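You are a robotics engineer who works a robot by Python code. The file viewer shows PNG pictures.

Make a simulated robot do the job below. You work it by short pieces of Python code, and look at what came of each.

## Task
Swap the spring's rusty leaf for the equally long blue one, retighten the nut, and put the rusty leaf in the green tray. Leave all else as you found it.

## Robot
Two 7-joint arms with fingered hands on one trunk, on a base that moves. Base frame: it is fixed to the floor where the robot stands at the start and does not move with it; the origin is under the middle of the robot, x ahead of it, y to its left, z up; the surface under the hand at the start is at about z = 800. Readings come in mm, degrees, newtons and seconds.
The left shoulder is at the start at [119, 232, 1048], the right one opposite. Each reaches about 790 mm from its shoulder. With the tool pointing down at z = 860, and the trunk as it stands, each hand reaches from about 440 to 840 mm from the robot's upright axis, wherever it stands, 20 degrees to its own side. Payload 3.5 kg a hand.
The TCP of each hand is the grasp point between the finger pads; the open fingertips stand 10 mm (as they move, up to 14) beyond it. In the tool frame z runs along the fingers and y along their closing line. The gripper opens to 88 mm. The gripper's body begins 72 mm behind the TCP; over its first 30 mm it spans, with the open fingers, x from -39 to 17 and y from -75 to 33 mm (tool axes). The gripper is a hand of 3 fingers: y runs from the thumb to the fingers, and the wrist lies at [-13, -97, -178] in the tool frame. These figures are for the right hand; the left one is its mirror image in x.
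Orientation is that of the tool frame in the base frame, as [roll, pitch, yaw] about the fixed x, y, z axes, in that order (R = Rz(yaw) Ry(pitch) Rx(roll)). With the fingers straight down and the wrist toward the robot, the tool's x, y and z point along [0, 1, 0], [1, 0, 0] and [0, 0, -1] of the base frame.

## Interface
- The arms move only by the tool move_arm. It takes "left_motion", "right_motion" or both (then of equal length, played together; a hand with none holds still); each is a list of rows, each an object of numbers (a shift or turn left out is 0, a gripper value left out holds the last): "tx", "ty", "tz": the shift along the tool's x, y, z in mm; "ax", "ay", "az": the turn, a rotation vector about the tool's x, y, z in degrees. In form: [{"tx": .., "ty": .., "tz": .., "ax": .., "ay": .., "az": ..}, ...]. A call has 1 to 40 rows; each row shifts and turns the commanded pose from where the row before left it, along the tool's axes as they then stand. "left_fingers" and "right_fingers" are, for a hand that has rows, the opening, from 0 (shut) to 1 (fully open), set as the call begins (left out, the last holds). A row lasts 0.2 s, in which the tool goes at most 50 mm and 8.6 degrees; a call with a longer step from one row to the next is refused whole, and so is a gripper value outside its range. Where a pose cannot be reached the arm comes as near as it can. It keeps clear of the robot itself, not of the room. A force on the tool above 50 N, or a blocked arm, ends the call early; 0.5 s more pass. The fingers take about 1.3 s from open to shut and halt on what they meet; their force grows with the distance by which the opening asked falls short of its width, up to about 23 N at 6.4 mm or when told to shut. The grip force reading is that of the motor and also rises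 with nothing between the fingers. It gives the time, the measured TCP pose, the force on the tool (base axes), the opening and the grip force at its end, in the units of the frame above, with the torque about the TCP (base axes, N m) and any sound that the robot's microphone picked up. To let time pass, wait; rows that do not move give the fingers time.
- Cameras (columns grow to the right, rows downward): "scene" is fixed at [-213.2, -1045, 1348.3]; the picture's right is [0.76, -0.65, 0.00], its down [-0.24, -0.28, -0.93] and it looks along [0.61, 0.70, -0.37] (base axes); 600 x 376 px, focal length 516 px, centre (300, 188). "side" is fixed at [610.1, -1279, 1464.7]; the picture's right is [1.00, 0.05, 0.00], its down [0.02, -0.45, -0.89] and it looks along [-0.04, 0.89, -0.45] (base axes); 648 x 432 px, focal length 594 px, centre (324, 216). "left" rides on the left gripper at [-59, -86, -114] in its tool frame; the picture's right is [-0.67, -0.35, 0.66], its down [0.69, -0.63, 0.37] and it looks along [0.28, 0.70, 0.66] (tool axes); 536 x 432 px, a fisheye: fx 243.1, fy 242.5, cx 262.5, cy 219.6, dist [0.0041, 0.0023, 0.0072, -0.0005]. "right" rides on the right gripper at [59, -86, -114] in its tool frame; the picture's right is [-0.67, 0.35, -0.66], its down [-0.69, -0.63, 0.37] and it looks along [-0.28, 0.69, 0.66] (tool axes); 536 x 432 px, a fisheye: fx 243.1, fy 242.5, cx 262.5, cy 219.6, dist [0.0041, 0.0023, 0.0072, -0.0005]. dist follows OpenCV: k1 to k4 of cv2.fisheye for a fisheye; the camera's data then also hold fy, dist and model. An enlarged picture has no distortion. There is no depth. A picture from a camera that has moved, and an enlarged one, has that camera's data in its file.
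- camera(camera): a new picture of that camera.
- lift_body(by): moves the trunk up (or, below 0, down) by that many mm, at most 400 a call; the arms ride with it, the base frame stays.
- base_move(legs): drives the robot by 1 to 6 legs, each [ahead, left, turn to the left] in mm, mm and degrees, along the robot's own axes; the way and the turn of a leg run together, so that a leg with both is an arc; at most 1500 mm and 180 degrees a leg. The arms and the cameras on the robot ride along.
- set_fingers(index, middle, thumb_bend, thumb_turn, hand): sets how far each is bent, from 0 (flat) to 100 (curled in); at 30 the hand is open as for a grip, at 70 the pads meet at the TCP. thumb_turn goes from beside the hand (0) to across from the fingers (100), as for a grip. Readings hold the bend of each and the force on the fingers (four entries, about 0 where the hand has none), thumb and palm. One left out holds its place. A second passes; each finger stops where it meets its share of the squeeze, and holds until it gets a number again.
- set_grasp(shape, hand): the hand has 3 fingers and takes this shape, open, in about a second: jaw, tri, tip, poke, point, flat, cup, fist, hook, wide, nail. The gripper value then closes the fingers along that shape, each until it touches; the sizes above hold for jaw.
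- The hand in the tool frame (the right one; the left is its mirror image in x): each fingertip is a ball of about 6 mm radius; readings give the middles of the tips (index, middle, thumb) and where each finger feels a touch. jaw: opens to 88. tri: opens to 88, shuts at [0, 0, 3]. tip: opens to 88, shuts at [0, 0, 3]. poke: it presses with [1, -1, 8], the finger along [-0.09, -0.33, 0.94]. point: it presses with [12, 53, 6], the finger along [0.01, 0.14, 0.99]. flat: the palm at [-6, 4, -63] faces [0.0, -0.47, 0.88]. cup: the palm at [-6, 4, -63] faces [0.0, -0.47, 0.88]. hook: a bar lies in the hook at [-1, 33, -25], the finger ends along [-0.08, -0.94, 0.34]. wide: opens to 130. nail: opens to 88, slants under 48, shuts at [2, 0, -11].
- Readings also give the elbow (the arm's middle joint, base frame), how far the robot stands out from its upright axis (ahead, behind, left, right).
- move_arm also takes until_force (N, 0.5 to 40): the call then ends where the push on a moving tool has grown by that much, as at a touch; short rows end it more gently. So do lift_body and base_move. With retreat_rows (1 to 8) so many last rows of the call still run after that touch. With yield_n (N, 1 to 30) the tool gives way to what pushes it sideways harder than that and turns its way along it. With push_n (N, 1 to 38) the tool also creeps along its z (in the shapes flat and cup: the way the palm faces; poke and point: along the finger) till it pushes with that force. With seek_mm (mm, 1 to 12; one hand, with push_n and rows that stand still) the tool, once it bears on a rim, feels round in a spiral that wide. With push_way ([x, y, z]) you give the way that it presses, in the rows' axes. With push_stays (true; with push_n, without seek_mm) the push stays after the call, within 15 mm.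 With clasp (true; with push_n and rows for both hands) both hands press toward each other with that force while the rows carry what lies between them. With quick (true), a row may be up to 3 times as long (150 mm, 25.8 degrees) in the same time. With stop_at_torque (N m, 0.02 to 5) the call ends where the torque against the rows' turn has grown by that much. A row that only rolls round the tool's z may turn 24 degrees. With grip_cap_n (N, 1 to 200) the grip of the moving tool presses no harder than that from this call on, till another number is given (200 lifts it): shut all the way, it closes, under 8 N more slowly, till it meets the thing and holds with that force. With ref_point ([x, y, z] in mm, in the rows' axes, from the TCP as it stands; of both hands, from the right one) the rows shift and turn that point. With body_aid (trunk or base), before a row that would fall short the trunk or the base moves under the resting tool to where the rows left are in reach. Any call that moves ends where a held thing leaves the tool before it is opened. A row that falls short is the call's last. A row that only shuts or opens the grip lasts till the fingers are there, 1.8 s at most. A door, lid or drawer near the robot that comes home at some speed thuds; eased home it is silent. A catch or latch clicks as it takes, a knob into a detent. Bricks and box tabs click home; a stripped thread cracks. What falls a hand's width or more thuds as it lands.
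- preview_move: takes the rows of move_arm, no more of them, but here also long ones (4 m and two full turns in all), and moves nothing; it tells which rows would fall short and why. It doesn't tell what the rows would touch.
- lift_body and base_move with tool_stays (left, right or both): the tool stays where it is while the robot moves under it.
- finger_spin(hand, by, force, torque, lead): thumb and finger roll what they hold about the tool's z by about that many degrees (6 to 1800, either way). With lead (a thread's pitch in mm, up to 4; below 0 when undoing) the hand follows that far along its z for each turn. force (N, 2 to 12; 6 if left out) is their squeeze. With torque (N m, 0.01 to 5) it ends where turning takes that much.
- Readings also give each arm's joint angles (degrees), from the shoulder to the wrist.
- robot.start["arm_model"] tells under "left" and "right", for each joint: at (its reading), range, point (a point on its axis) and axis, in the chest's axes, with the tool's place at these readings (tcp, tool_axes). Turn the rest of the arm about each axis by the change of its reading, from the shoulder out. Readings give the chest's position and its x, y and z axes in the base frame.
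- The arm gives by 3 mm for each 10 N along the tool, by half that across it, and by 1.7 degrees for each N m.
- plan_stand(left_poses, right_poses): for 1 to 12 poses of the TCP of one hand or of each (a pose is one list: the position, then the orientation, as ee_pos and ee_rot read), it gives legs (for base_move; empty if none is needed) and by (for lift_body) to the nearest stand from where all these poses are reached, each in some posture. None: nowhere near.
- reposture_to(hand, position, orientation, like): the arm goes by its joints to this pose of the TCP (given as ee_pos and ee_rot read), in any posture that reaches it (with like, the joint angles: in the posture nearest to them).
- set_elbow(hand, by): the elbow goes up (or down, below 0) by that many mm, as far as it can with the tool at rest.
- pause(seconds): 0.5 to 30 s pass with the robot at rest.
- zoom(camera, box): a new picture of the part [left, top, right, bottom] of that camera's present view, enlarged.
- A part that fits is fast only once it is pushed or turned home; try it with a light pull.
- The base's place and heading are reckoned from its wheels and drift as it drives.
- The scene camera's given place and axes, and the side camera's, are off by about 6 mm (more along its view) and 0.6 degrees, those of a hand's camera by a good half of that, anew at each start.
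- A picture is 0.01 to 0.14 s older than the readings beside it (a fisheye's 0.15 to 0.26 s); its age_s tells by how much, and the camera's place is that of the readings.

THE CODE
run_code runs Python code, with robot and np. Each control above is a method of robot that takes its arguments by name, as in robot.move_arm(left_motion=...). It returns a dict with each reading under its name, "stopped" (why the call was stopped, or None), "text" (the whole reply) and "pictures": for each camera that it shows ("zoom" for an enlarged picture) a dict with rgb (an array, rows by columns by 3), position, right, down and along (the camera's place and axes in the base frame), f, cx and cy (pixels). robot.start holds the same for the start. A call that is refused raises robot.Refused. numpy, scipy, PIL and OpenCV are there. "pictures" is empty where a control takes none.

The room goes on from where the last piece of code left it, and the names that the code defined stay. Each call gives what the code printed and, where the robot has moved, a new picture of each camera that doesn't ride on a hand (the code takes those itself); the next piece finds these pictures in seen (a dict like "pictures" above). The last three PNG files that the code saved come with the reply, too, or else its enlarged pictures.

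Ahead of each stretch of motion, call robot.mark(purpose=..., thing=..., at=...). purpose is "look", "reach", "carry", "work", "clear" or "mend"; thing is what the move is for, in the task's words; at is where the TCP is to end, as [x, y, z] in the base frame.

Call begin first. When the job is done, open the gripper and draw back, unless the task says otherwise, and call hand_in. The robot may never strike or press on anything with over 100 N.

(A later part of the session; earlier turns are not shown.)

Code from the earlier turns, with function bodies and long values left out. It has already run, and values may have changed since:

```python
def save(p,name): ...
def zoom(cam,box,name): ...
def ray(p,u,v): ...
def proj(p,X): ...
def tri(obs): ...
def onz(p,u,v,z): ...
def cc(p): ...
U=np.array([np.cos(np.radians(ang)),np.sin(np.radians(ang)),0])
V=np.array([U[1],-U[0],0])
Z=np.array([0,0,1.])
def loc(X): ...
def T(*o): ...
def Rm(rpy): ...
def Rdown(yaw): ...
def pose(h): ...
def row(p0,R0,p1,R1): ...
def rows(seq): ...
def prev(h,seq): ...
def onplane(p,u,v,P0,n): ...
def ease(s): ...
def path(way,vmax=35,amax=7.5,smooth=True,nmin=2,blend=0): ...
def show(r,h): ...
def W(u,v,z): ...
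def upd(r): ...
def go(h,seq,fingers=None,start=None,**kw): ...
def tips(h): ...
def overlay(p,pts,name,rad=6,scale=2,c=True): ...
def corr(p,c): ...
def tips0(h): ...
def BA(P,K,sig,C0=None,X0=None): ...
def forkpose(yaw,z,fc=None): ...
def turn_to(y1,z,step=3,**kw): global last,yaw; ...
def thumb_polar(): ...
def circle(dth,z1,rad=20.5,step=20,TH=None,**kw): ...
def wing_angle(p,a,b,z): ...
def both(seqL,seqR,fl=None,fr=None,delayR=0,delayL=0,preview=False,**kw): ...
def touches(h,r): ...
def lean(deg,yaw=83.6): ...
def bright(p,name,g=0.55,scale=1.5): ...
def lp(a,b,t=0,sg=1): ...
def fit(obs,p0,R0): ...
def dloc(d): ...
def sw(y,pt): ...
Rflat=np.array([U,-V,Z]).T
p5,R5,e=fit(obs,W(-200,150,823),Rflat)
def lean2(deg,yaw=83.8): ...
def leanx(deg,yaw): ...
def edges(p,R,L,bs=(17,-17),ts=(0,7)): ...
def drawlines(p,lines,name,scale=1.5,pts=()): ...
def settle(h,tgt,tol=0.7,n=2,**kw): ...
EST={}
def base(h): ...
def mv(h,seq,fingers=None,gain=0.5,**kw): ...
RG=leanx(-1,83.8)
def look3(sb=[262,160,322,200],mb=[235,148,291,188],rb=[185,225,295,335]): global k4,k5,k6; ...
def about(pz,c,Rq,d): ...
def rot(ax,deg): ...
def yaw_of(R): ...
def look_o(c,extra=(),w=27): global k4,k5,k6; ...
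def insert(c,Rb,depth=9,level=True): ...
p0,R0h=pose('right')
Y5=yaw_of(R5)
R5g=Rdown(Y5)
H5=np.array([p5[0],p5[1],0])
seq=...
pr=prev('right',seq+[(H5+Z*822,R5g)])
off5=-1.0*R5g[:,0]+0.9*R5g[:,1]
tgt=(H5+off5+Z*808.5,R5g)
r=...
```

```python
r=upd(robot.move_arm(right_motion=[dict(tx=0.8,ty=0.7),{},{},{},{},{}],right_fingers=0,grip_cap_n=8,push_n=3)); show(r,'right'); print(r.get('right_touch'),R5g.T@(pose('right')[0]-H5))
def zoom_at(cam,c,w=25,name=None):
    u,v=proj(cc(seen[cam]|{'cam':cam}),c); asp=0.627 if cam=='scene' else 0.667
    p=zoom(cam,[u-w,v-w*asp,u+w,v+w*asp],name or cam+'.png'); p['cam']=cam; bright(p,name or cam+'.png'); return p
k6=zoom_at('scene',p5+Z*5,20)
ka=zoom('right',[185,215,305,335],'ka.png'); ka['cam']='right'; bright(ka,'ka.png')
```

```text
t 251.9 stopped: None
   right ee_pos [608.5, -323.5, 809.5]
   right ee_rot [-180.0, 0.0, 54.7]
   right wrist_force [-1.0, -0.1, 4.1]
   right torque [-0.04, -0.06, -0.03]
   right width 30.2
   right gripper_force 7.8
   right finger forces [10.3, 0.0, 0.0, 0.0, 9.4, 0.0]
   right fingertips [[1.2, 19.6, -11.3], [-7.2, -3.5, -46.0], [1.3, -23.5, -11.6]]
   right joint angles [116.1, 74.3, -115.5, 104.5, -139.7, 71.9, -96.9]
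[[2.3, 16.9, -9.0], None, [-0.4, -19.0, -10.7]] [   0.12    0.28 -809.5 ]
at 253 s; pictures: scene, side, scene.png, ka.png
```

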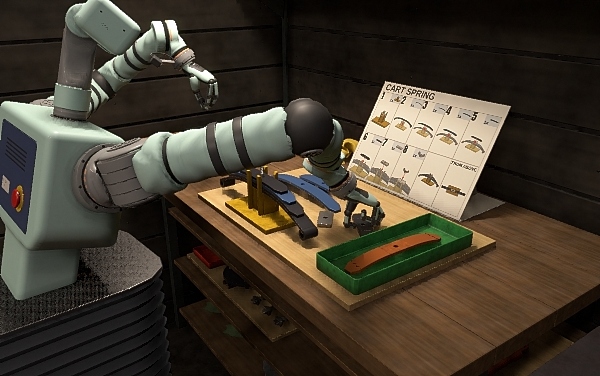

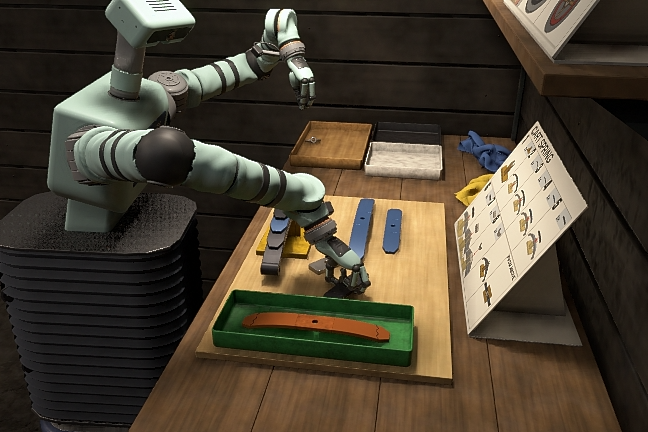

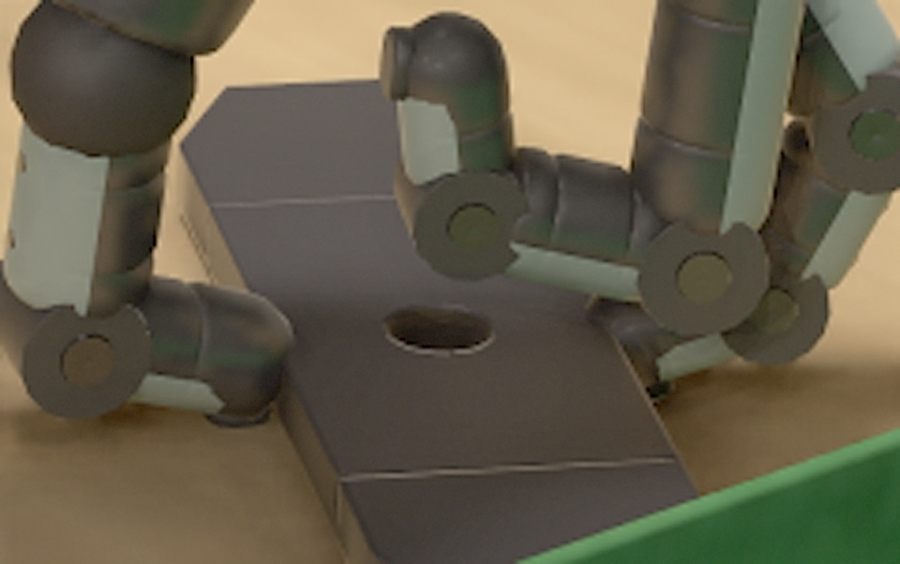

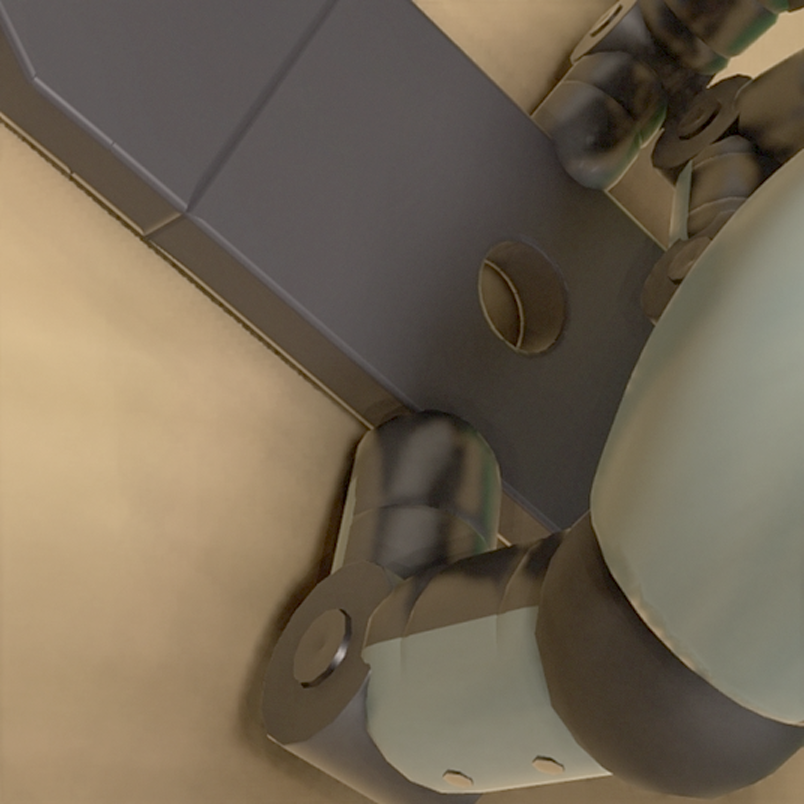

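```python
EST['right']=pose('right')
robot.mark(purpose='carry',thing='the short dark leaf',at=W(0,0,920).tolist())
p0,R0h=pose('right')
r=mv('right',path([(p0,R0h),(p0+Z*16,R0h)],vmax=6)); show(r,'right'); print(r.get('right_touch'))
k6=zoom_at('scene',p5+Z*18,28)
kb=zoom('right',[185,215,305,335],'kb.png'); kb['cam']='right'; bright(kb,'kb.png')
```

```text
t 254.2 stopped: None
   right ee_pos [609.2, -325.9, 823.5]
   right ee_rot [-179.9, 0.0, 54.9]
   right wrist_force [0.1, -0.4, -1.7]
   right torque [0.02, -0.02, 0.01]
   right width 28.7
   right gripper_force 8.0
   right finger forces [8.5, 0.1, 0.0, 0.0, 7.3, 0.1]
   right fingertips [[1.8, 19.4, -10.0], [-7.2, -1.9, -49.1], [1.3, -23.5, -11.6]]
   right joint angles [118.0, 75.4, -115.4, 105.2, -138.4, 73.2, -99.1]
[[1.5, 17.1, -10.5], None, [1.2, -17.9, -10.9]]
at 255 s; pictures: scene, side, scene.png, kb.png
```

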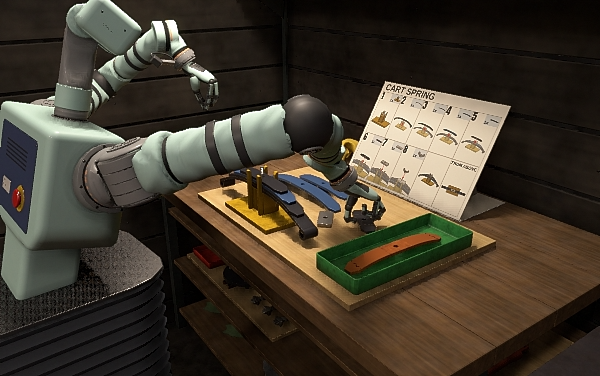

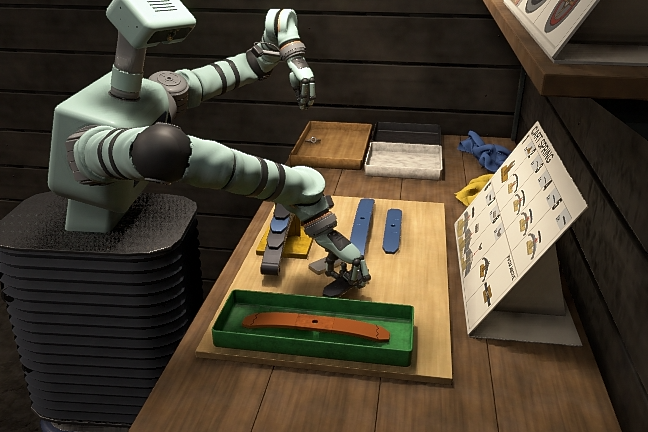

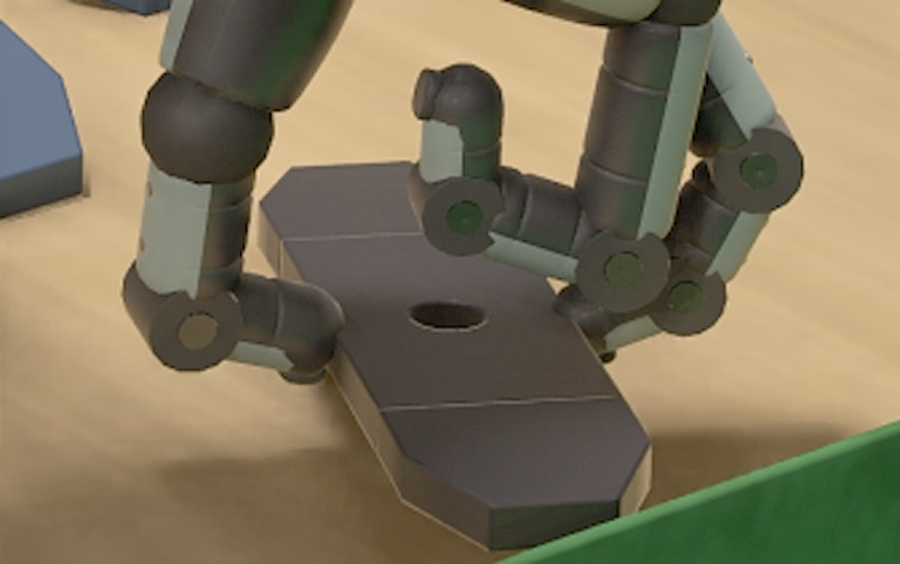

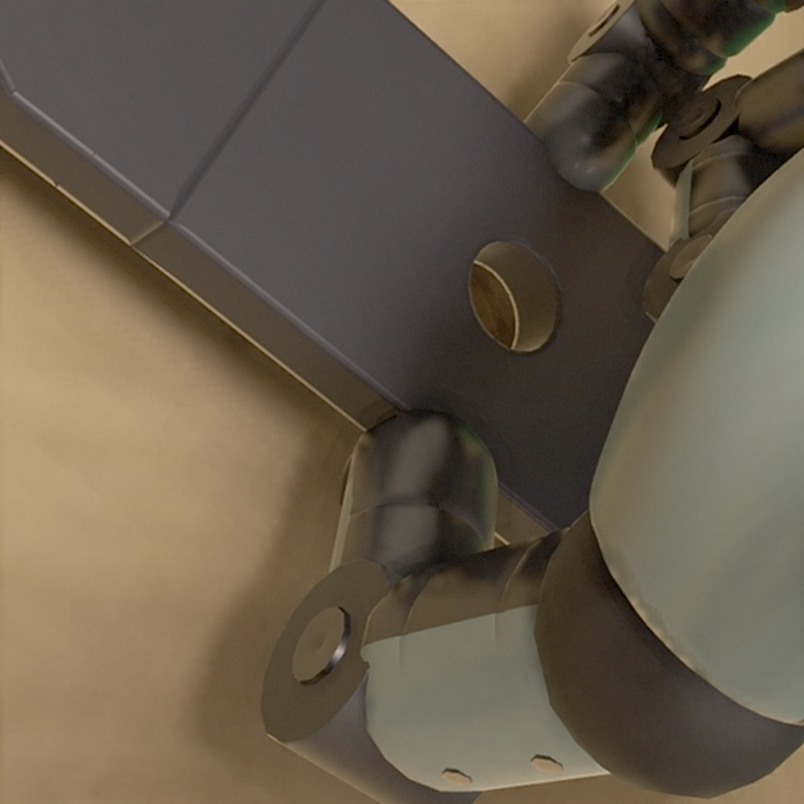

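```python
Rn=rot(V,4)@Rdown(83.8)
p0,R0h=base('right')
tgt=(W(-179,99,820),Rn)
robot.mark(purpose='mend',thing='the short dark leaf',at=W(-179,99,815).tolist())
seq=path([(p0,R0h),(W(-192,138,828),Rdown(62)),(W(-180,102,828),rot(V,3)@Rdown(82)),tgt],vmax=10,amax=4,blend=6)
pr=prev('right',seq); print(len(seq),pr['text'])
if 'every row' in pr['text']:
    r=mv('right',seq); show(r,'right'); print(loc(pose('right')[0]),r.get('right_touch'))
    k6=zoom_at('scene',W(-165,99,830),38); k5=zoom_at('side',W(-165,99,830),48)
    kb=zoom('right',[130,160,310,340],'kb.png'); kb['cam']='right'; bright(kb,'kb.png')
```

```text
11 every row is in reach
right fingertips at the last pose, as now bent (base frame): [[577.0, -300.0, 831.0], [554.0, -309.0, 869.0], [535.0, -296.0, 832.0]]
t 257.7 stopped: None
   right ee_pos [558.2, -300.6, 820.1]
   right ee_rot [-179.8, -4.2, 83.7]
   right wrist_force [0.2, -0.4, -2.3]
   right torque [0.01, 0.03, -0.01]
   right width 29.1
   right gripper_force 8.0
   right finger forces [8.6, 0.0, 0.0, 0.0, 7.3, 0.0]
   right fingertips [[1.8, 19.4, -10.0], [-7.2, -1.9, -49.1], [1.1, -21.8, -11.1]]
   right joint angles [115.3, 88.9, -114.1, 119.0, -138.1, 51.2, -112.2]
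[-178.99   99.38  820.1 ] [[1.0, 17.1, -8.4], None, [1.7, -17.8, -11.8]]
at 259 s; pictures: scene, side, scene.png, side.png, kb.png
```

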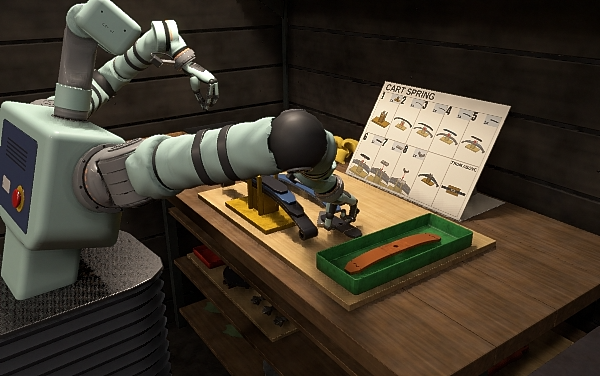

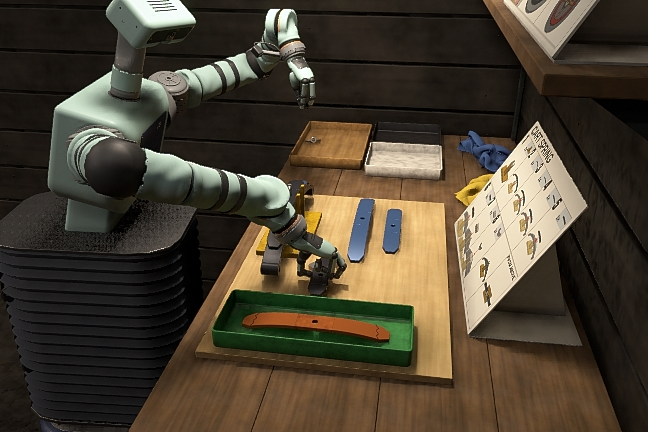

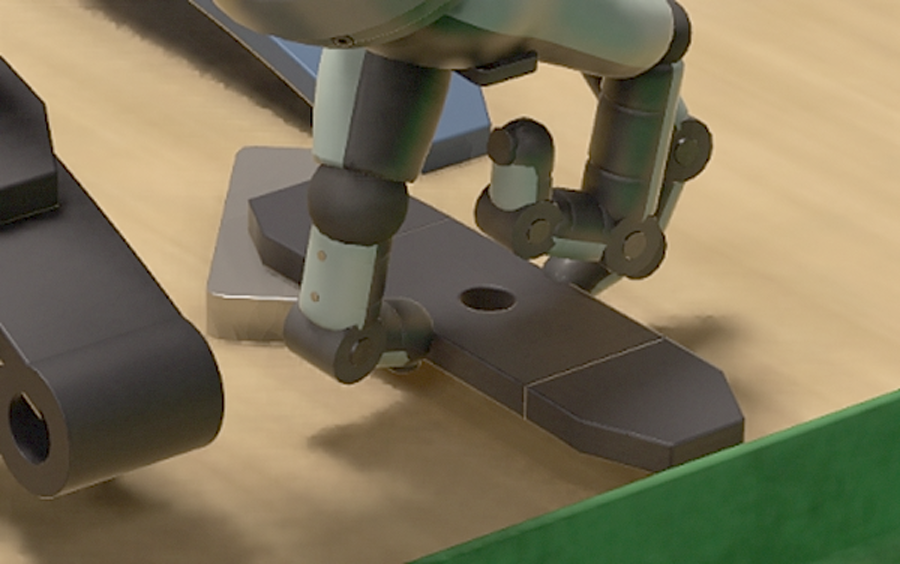

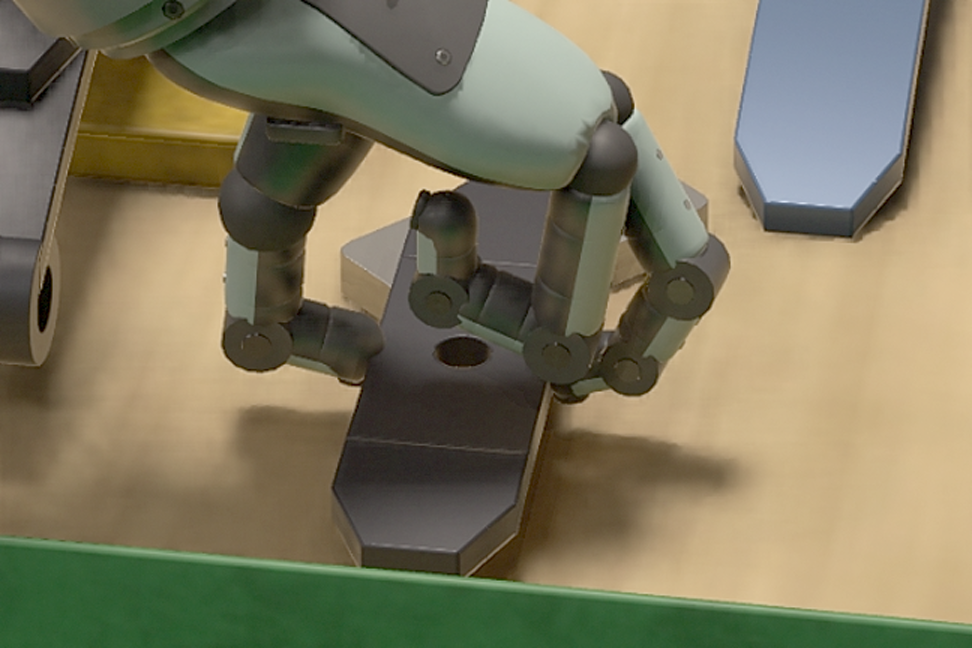

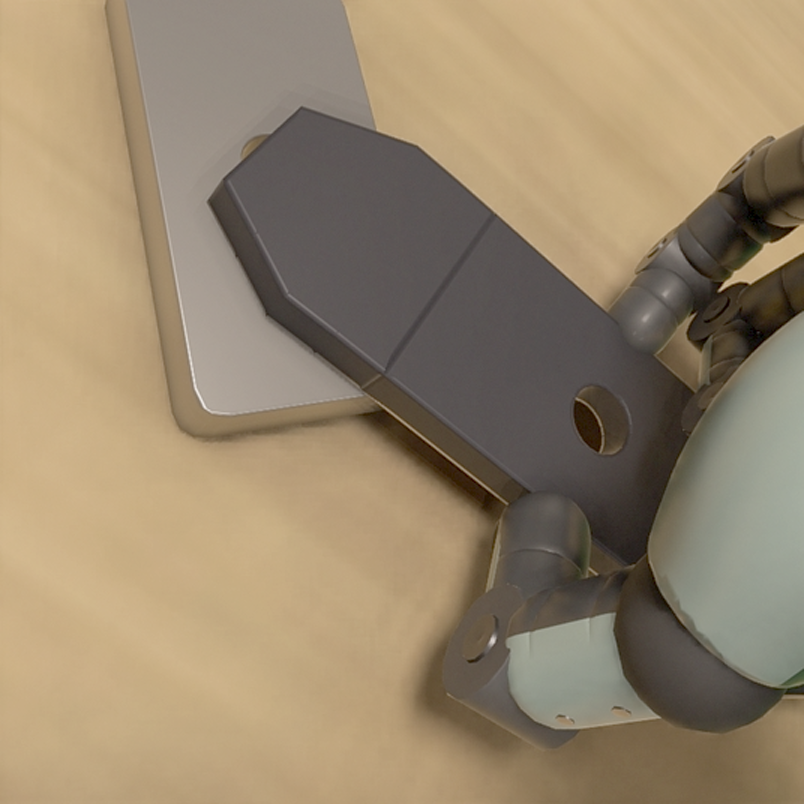

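```python
p0,R0h=base('right')
r=mv('right',[(p0-Z*d,R0h) for d in(1,2,3)],until_force=2.5); print(r['stopped'],pose('right')[0],r['right_wrist_force'])
r=upd(robot.move_arm(right_motion=[{},{}],right_fingers=46/88,grip_cap_n=200)); print(r['right_width'],r['right_finger forces'],r['stopped'])
p0,R0h=base('right')
r=mv('right',path([(p0,R0h),(np.array([p0[0],p0[1],846]),R0h)],vmax=12))
r=upd(robot.set_grasp(shape='jaw',hand='right')); show(r,'right')
k6=zoom_at('scene',W(-175,99,830),34); k5=zoom_at('side',W(-175,99,830),42)
kb=zoom('right',[130,160,310,340],'kb.png'); kb['cam']='right'; bright(kb,'kb.png')
```

```text
None [ 557.7 -301.6  817.6] [-0.3, -0.5, -1.1]
47.5 [0.0, 0.0, 0.0, 0.1, 0.0, 0.1] None
t 265.8 stopped: None
   right ee_pos [557.5, -300.0, 846.4]
   right ee_rot [-179.8, -4.2, 83.6]
   right wrist_force [0.7, -0.5, 0.2]
   right torque [0.02, 0.01, 0.0]
   right width 79.8
   right gripper_force 0.1
   right finger forces [0.0, 0.0, 0.1, 0.0, 0.0, 0.0]
   right fingertips [[4.1, 48.9, 2.2], [-9.0, 44.5, 4.4], [0.8, -50.1, 0.9]]
   right joint angles [118.5, 90.5, -113.1, 119.4, -133.5, 53.8, -117.4]
at 267 s; pictures: scene, side, scene.png, side.png, kb.png
```

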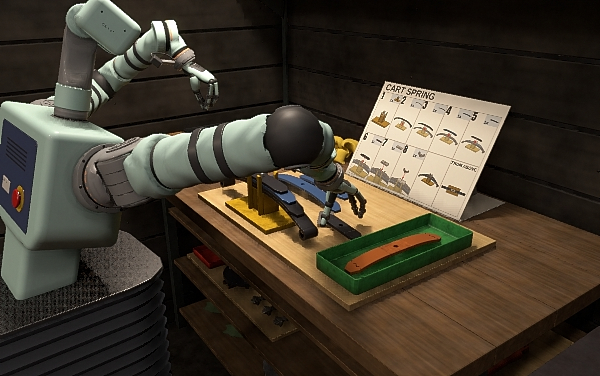

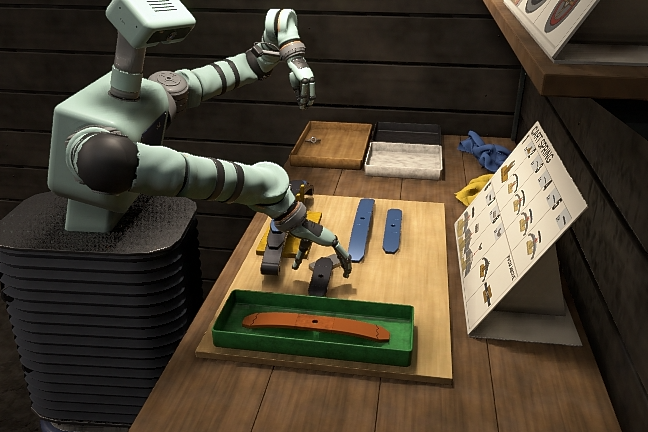

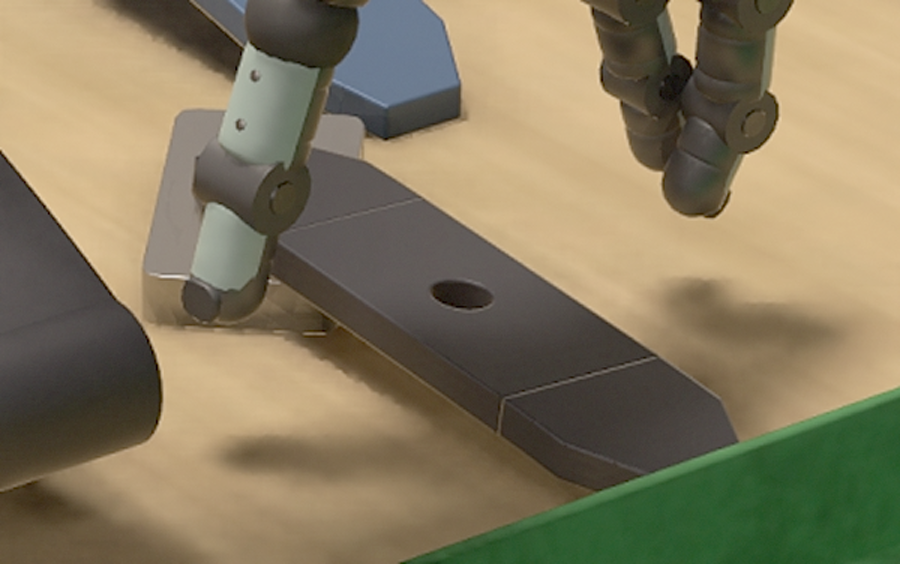

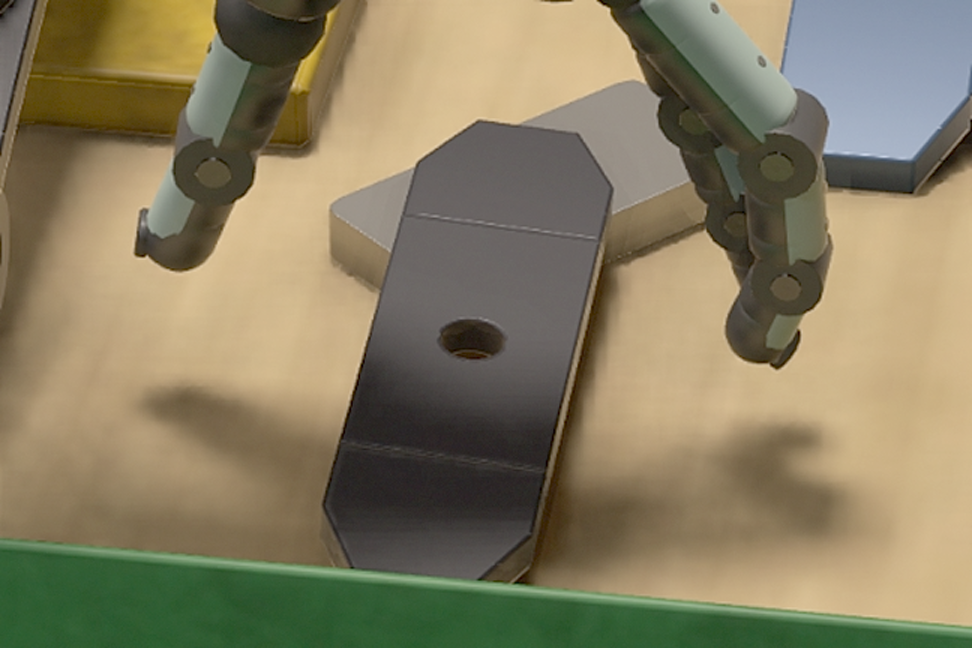

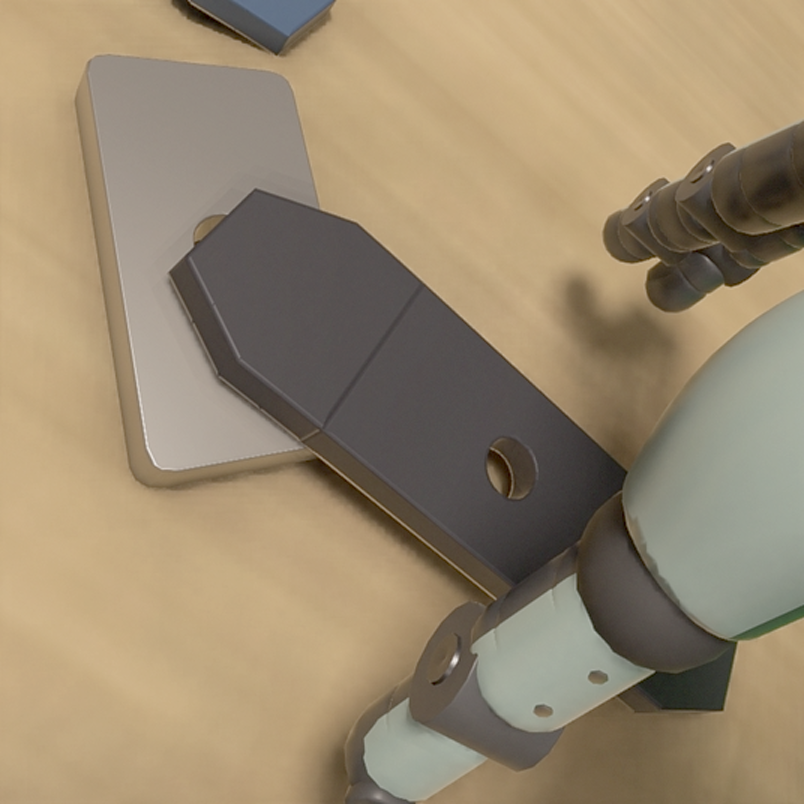

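```python
obs=[(k5,1.5,lp(32,17),(404,214)),(k5,1.5,lp(32,-17),(601,239)),(k5,1.5,lp(-32,17),(341,441)),(k5,1.5,lp(-32,-17),(546,470)),(k5,1.5,lp(0,0),(471,339)),(k5,1.5,lp(64,9),(479,120)),(k5,1.5,lp(64,-9),(579,133)),
(k6,1.5,lp(0,0),(461,295)),(k6,1.5,lp(-32,17),(504,399)),(k6,1.5,lp(-32,-17),(656,358)),(k6,1.5,lp(32,-17),(420,198))]
p5,R5,e=fit(obs,W(-179,99,830),Rflat); print(loc(p5),e,[dloc(R5[:,i]) for i in range(3)])
print('hand cam sees hole at',loc(onz(cc(kb),511/1.5,468/1.5,p5[2])))
ax=R5[:,0]; R5g=np.array([ax,-R5[:,1],-R5[:,2]]).T; R5g=rot(ax,-1)@R5g
tcp=p5+R5[:,2]*(-1.9)+0.5*R5g[:,1]+0.3*ax
print(loc(tcp),[loc(tcp+R5g@t) for t in([5,31,3],[-9,31,3],[0,-32,3],[59,-86,-114])])
print(prev('right',[(tcp,R5g)])['text'])
```

```text
[-179.71   97.51  829.83] [0.2  0.39 0.29 0.3  0.34 0.08 0.02 0.08 0.18 0.23 0.04] [array([ 1.  , -0.01,  0.08]), array([-0.01, -1.  ,  0.07]), array([-0.08,  0.07,  0.99])]
hand cam sees hole at [-179.24   98.2   829.83]
[-179.25   97.88  827.94] [array([-173.74,  128.66,  823.83]), array([-187.69,  128.73,  822.65]), array([-179.29,   65.76,  826.56]), array([-130.75,   17.47,  950.65])]
every row is in reach
right fingertips at the last pose, as now bent (base frame): [[607.0, -300.0, 823.0], [606.0, -315.0, 821.0], [506.0, -295.0, 828.0]]
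at 269 s; pictures: scene, side
```

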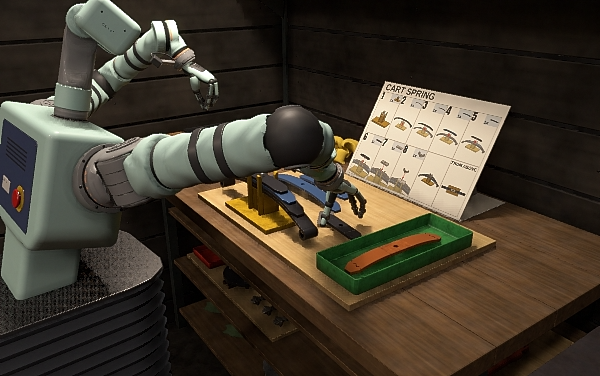

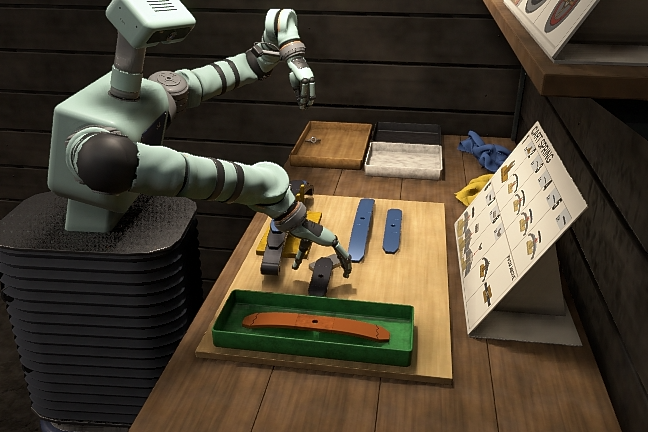

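```python
tcp=tcp+0.3*ax-0.2*Z
robot.mark(purpose='reach',thing='the short dark leaf',at=tcp.tolist())
r=mv('right',path([base('right'),(tcp-R5g[:,2]*9,R5g),(tcp,R5g)],vmax=3,amax=2,blend=2),fingers=46/88,until_force=3); print(r['stopped'],R5g.T@(pose('right')[0]-tcp),r['right_wrist_force'],r['right_width'])
look_o(p5+Z*3,[p5])
```

```text
None [-0.25 -0.54  1.08] [0.7, 0.1, 1.4] 46.3
at 272 s; pictures: scene, side, o1.png, o2.png, o3.png
```

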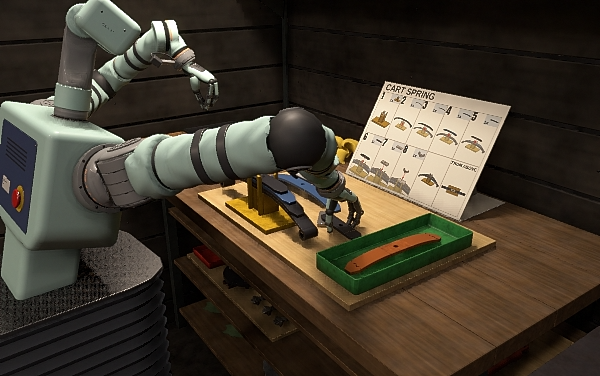

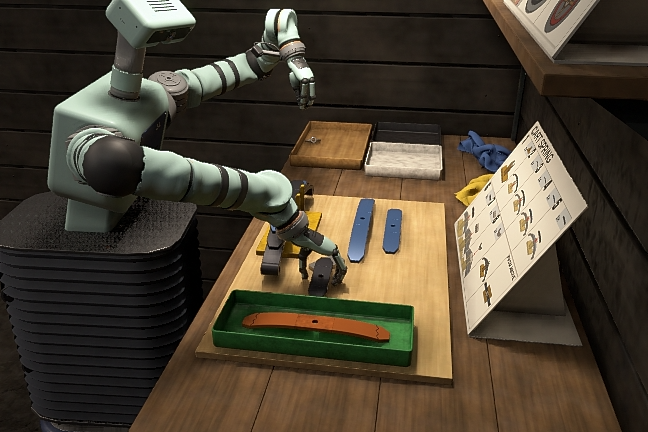

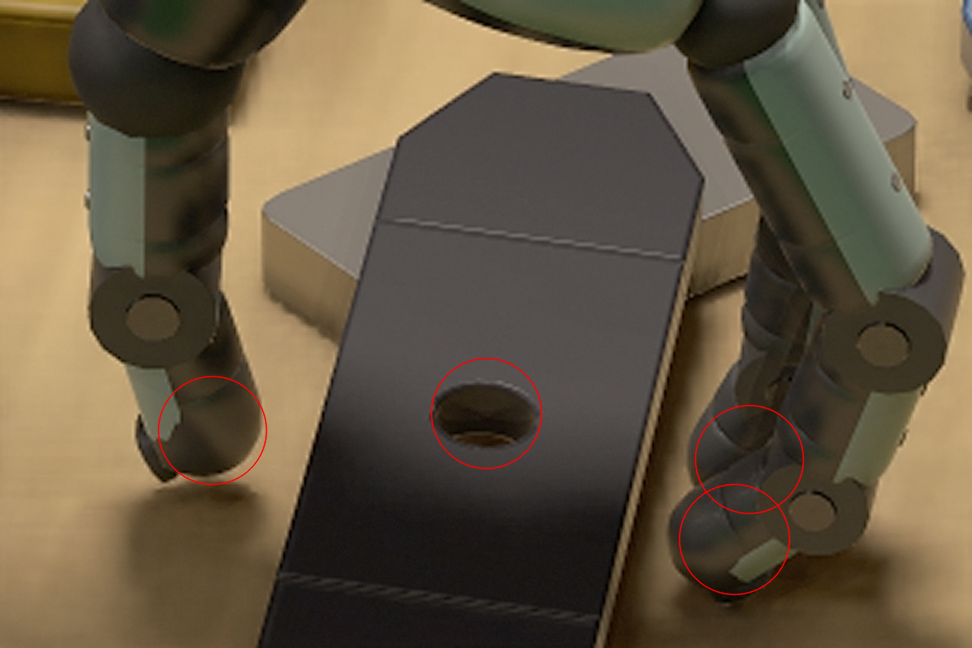

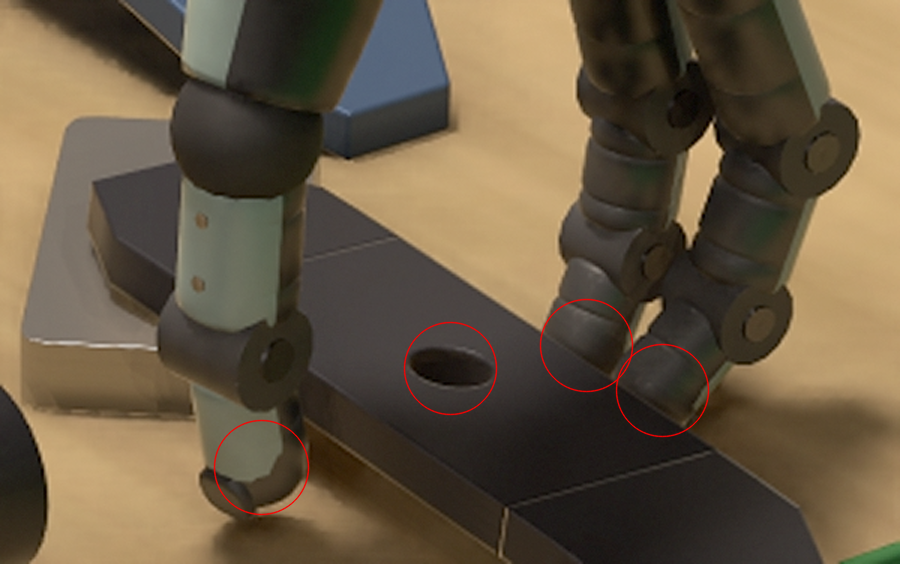

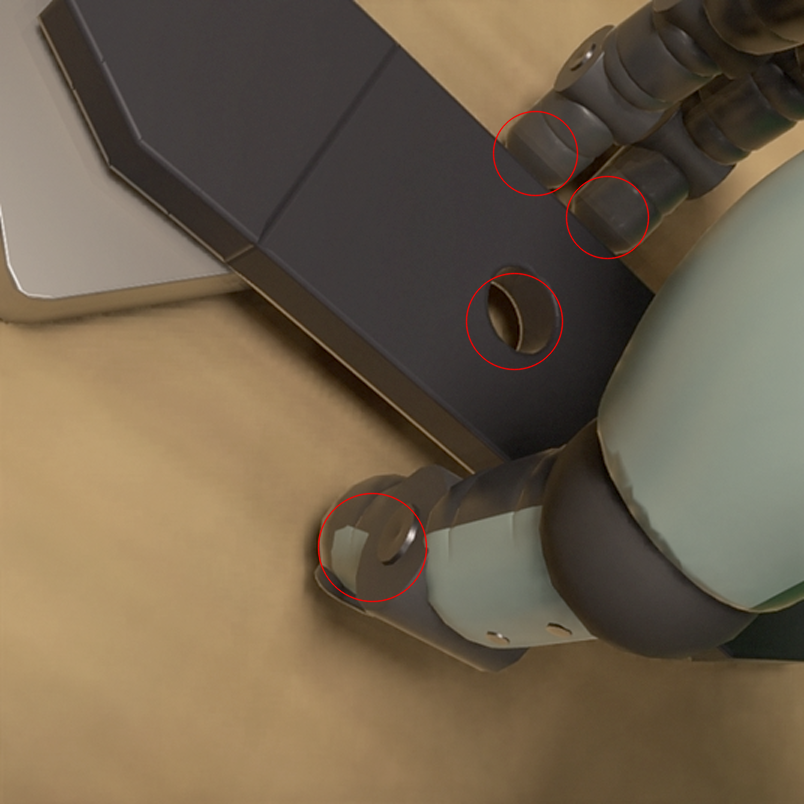

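```python
r=upd(robot.move_arm(right_motion=[{},{},{}],right_fingers=0)); show(r,'right'); print(r['right_touch'])
EST['right']=pose('right')
ka=zoom('right',[185,225,295,335],'ka.png'); ka['cam']='right'
robot.mark(purpose='carry',thing='the short dark leaf',at=W(0,0,921).tolist())
p0,R0h=base('right')
r=mv('right',path([(p0,R0h),(p0+Z*8,R0h),(p0+Z*28,RG)],vmax=9,amax=3)); show(r,'right'); print(r['right_touch'])
kb=zoom('right',[185,225,295,335],'kb.png'); kb['cam']='right'
k6=zoom_at('scene',pose('right')[0],34)
bright(ka,'ka.png');bright(kb,'kb.png')
```

```text
t 276.4 stopped: None
   right ee_pos [556.3, -300.7, 826.3]
   right ee_rot [-177.5, -4.3, 84.0]
   right wrist_force [-0.5, 0.2, -0.1]
   right torque [0.02, 0.03, -0.02]
   right width 26.1
   right gripper_force 22.5
   right finger forces [13.9, 7.9, 0.0, 0.1, 21.9, 0.1]
   right fingertips [[5.1, 19.8, 2.6], [-8.9, 20.7, 3.6], [-0.3, -20.4, 2.8]]
   right joint angles [116.2, 89.1, -113.3, 117.7, -131.8, 51.7, -117.8]
[[4.6, 16.5, 2.3], [-9.5, 16.9, 2.4], [-0.1, -17.5, 3.1]]
t 278.3 stopped: None
   right ee_pos [556.5, -299.4, 856.9]
   right ee_rot [179.3, -0.4, 84.0]
   right wrist_force [0.6, -0.3, -2.3]
   right torque [0.02, -0.01, 0.02]
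   right width 26.3
   right gripper_force 22.9
   right finger forces [13.7, 7.8, 0.0, 0.1, 21.7, 0.0]
   right fingertips [[5.1, 19.8, 2.6], [-8.9, 20.7, 3.6], [0.0, -20.5, 2.5]]
   right joint angles [124.4, 89.9, -116.7, 121.1, -135.5, 58.4, -118.4]
[[4.4, 17.0, 2.7], [-9.0, 17.6, 2.2], [0.3, -18.4, 3.8]]
at 279 s; pictures: scene, side, scene.png, ka.png, kb.png
```

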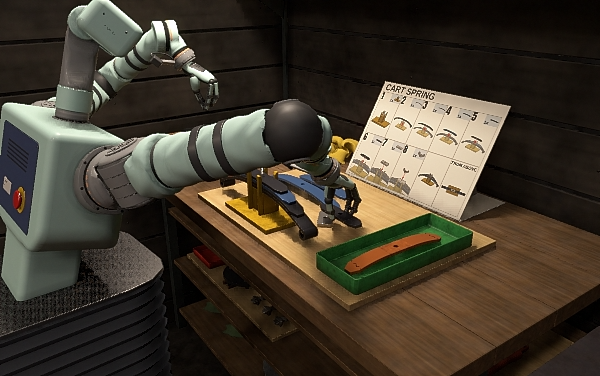

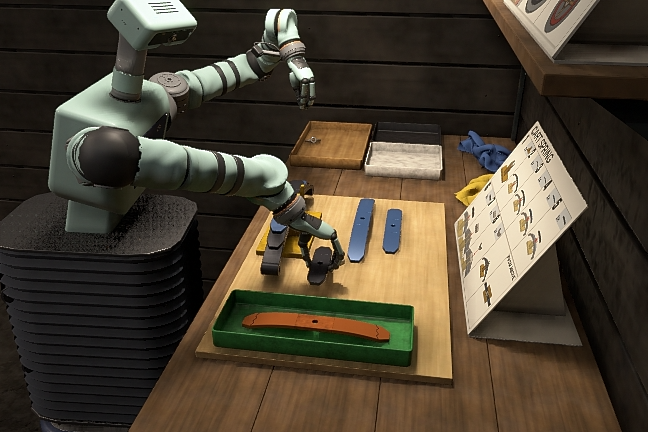

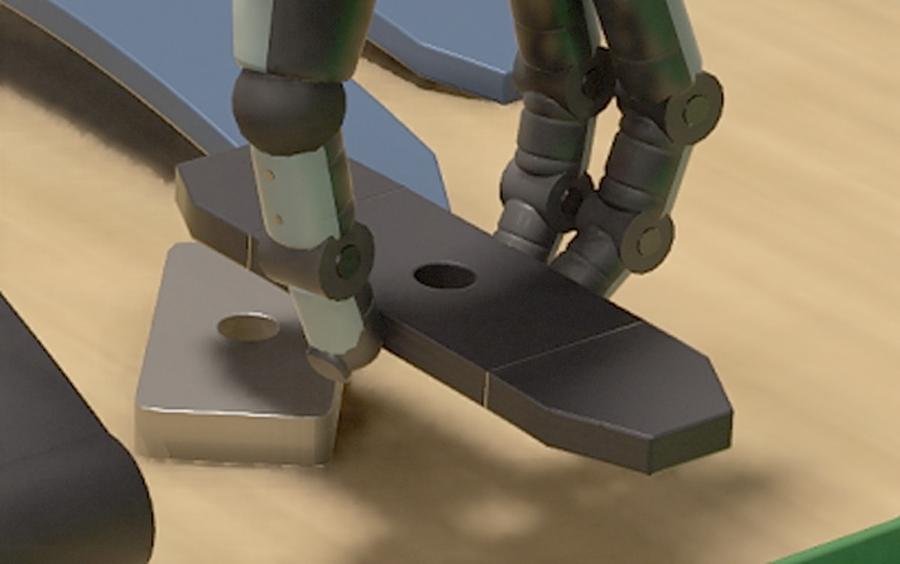

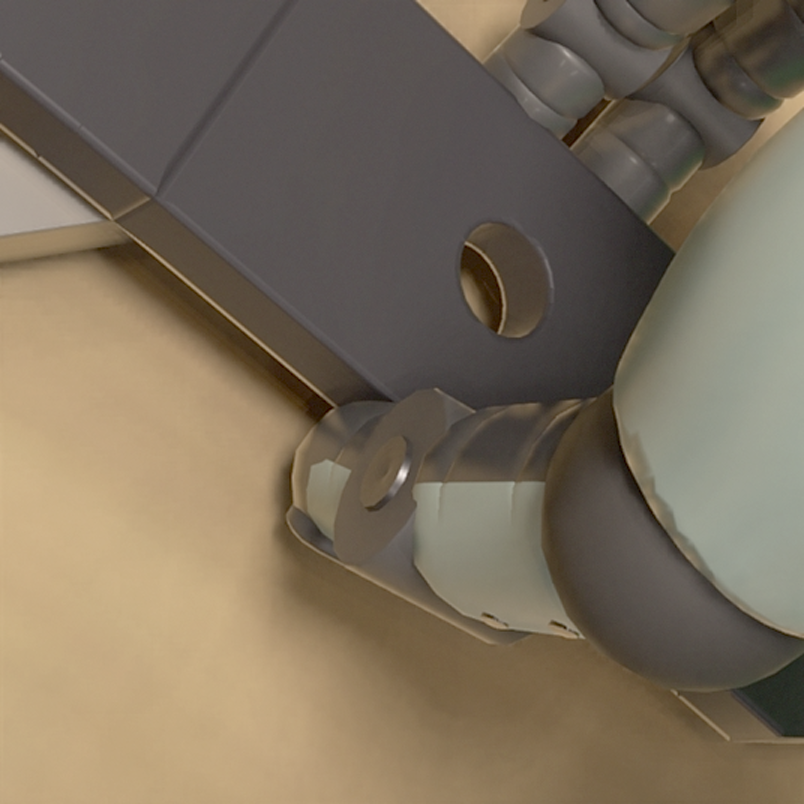

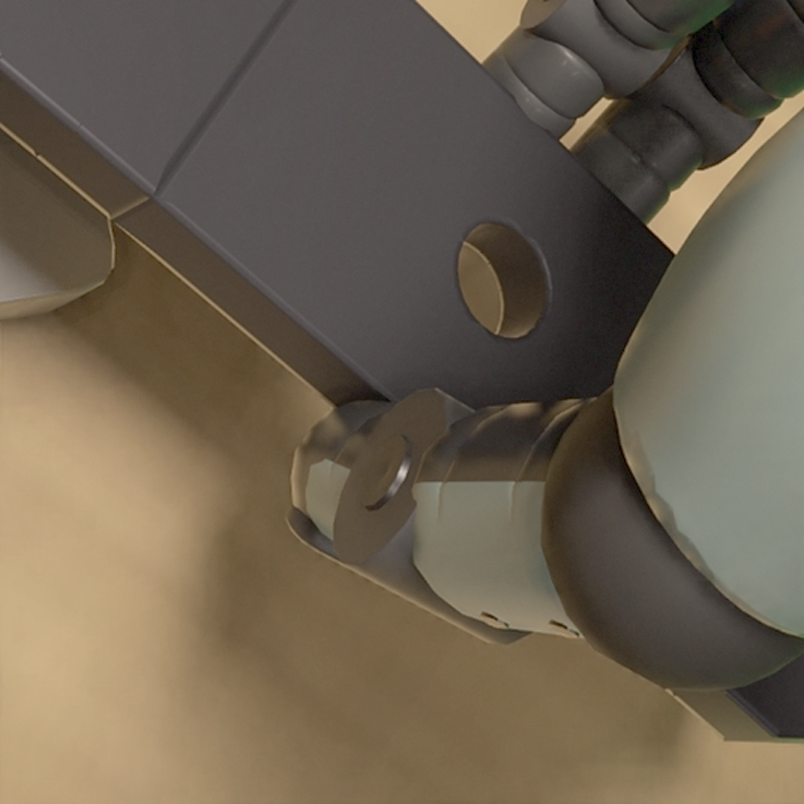

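```python
tgt=(W(-0.5,1.0,950),RG)
seq=path([base('right'),(W(-140,92,915),RG),(W(-20,42,968),RG),(W(-1,3,965),RG),tgt],vmax=22,amax=5,blend=14)
print(len(seq),prev('right',seq)['text'])
r=mv('right',seq); show(r,'right'); print(loc(pose('right')[0]))
look3()
```

```text
16 every row is in reach
right fingertips at the last pose, as now bent (base frame): [[500.0, -110.0, 945.0], [499.0, -124.0, 945.0], [459.0, -110.0, 944.0]]
t 284.6 stopped: None
   right ee_pos [480.3, -110.0, 951.5]
   right ee_rot [179.1, -0.1, 83.9]
   right wrist_force [-0.2, 0.0, -1.5]
   right torque [0.0, 0.01, 0.01]
   right width 26.2
   right gripper_force 23.4
   right finger forces [13.8, 7.8, 0.1, 0.0, 21.5, 0.0]
   right fingertips [[5.1, 19.8, 2.6], [-8.9, 20.7, 3.6], [0.0, -20.5, 2.5]]
   right joint angles [139.4, 66.1, -103.2, 131.9, -129.3, 87.1, -102.0]
[  2.05   1.29 951.5 ]
at 285 s; pictures: scene, side, k4.png, k5.png, k6.png
```

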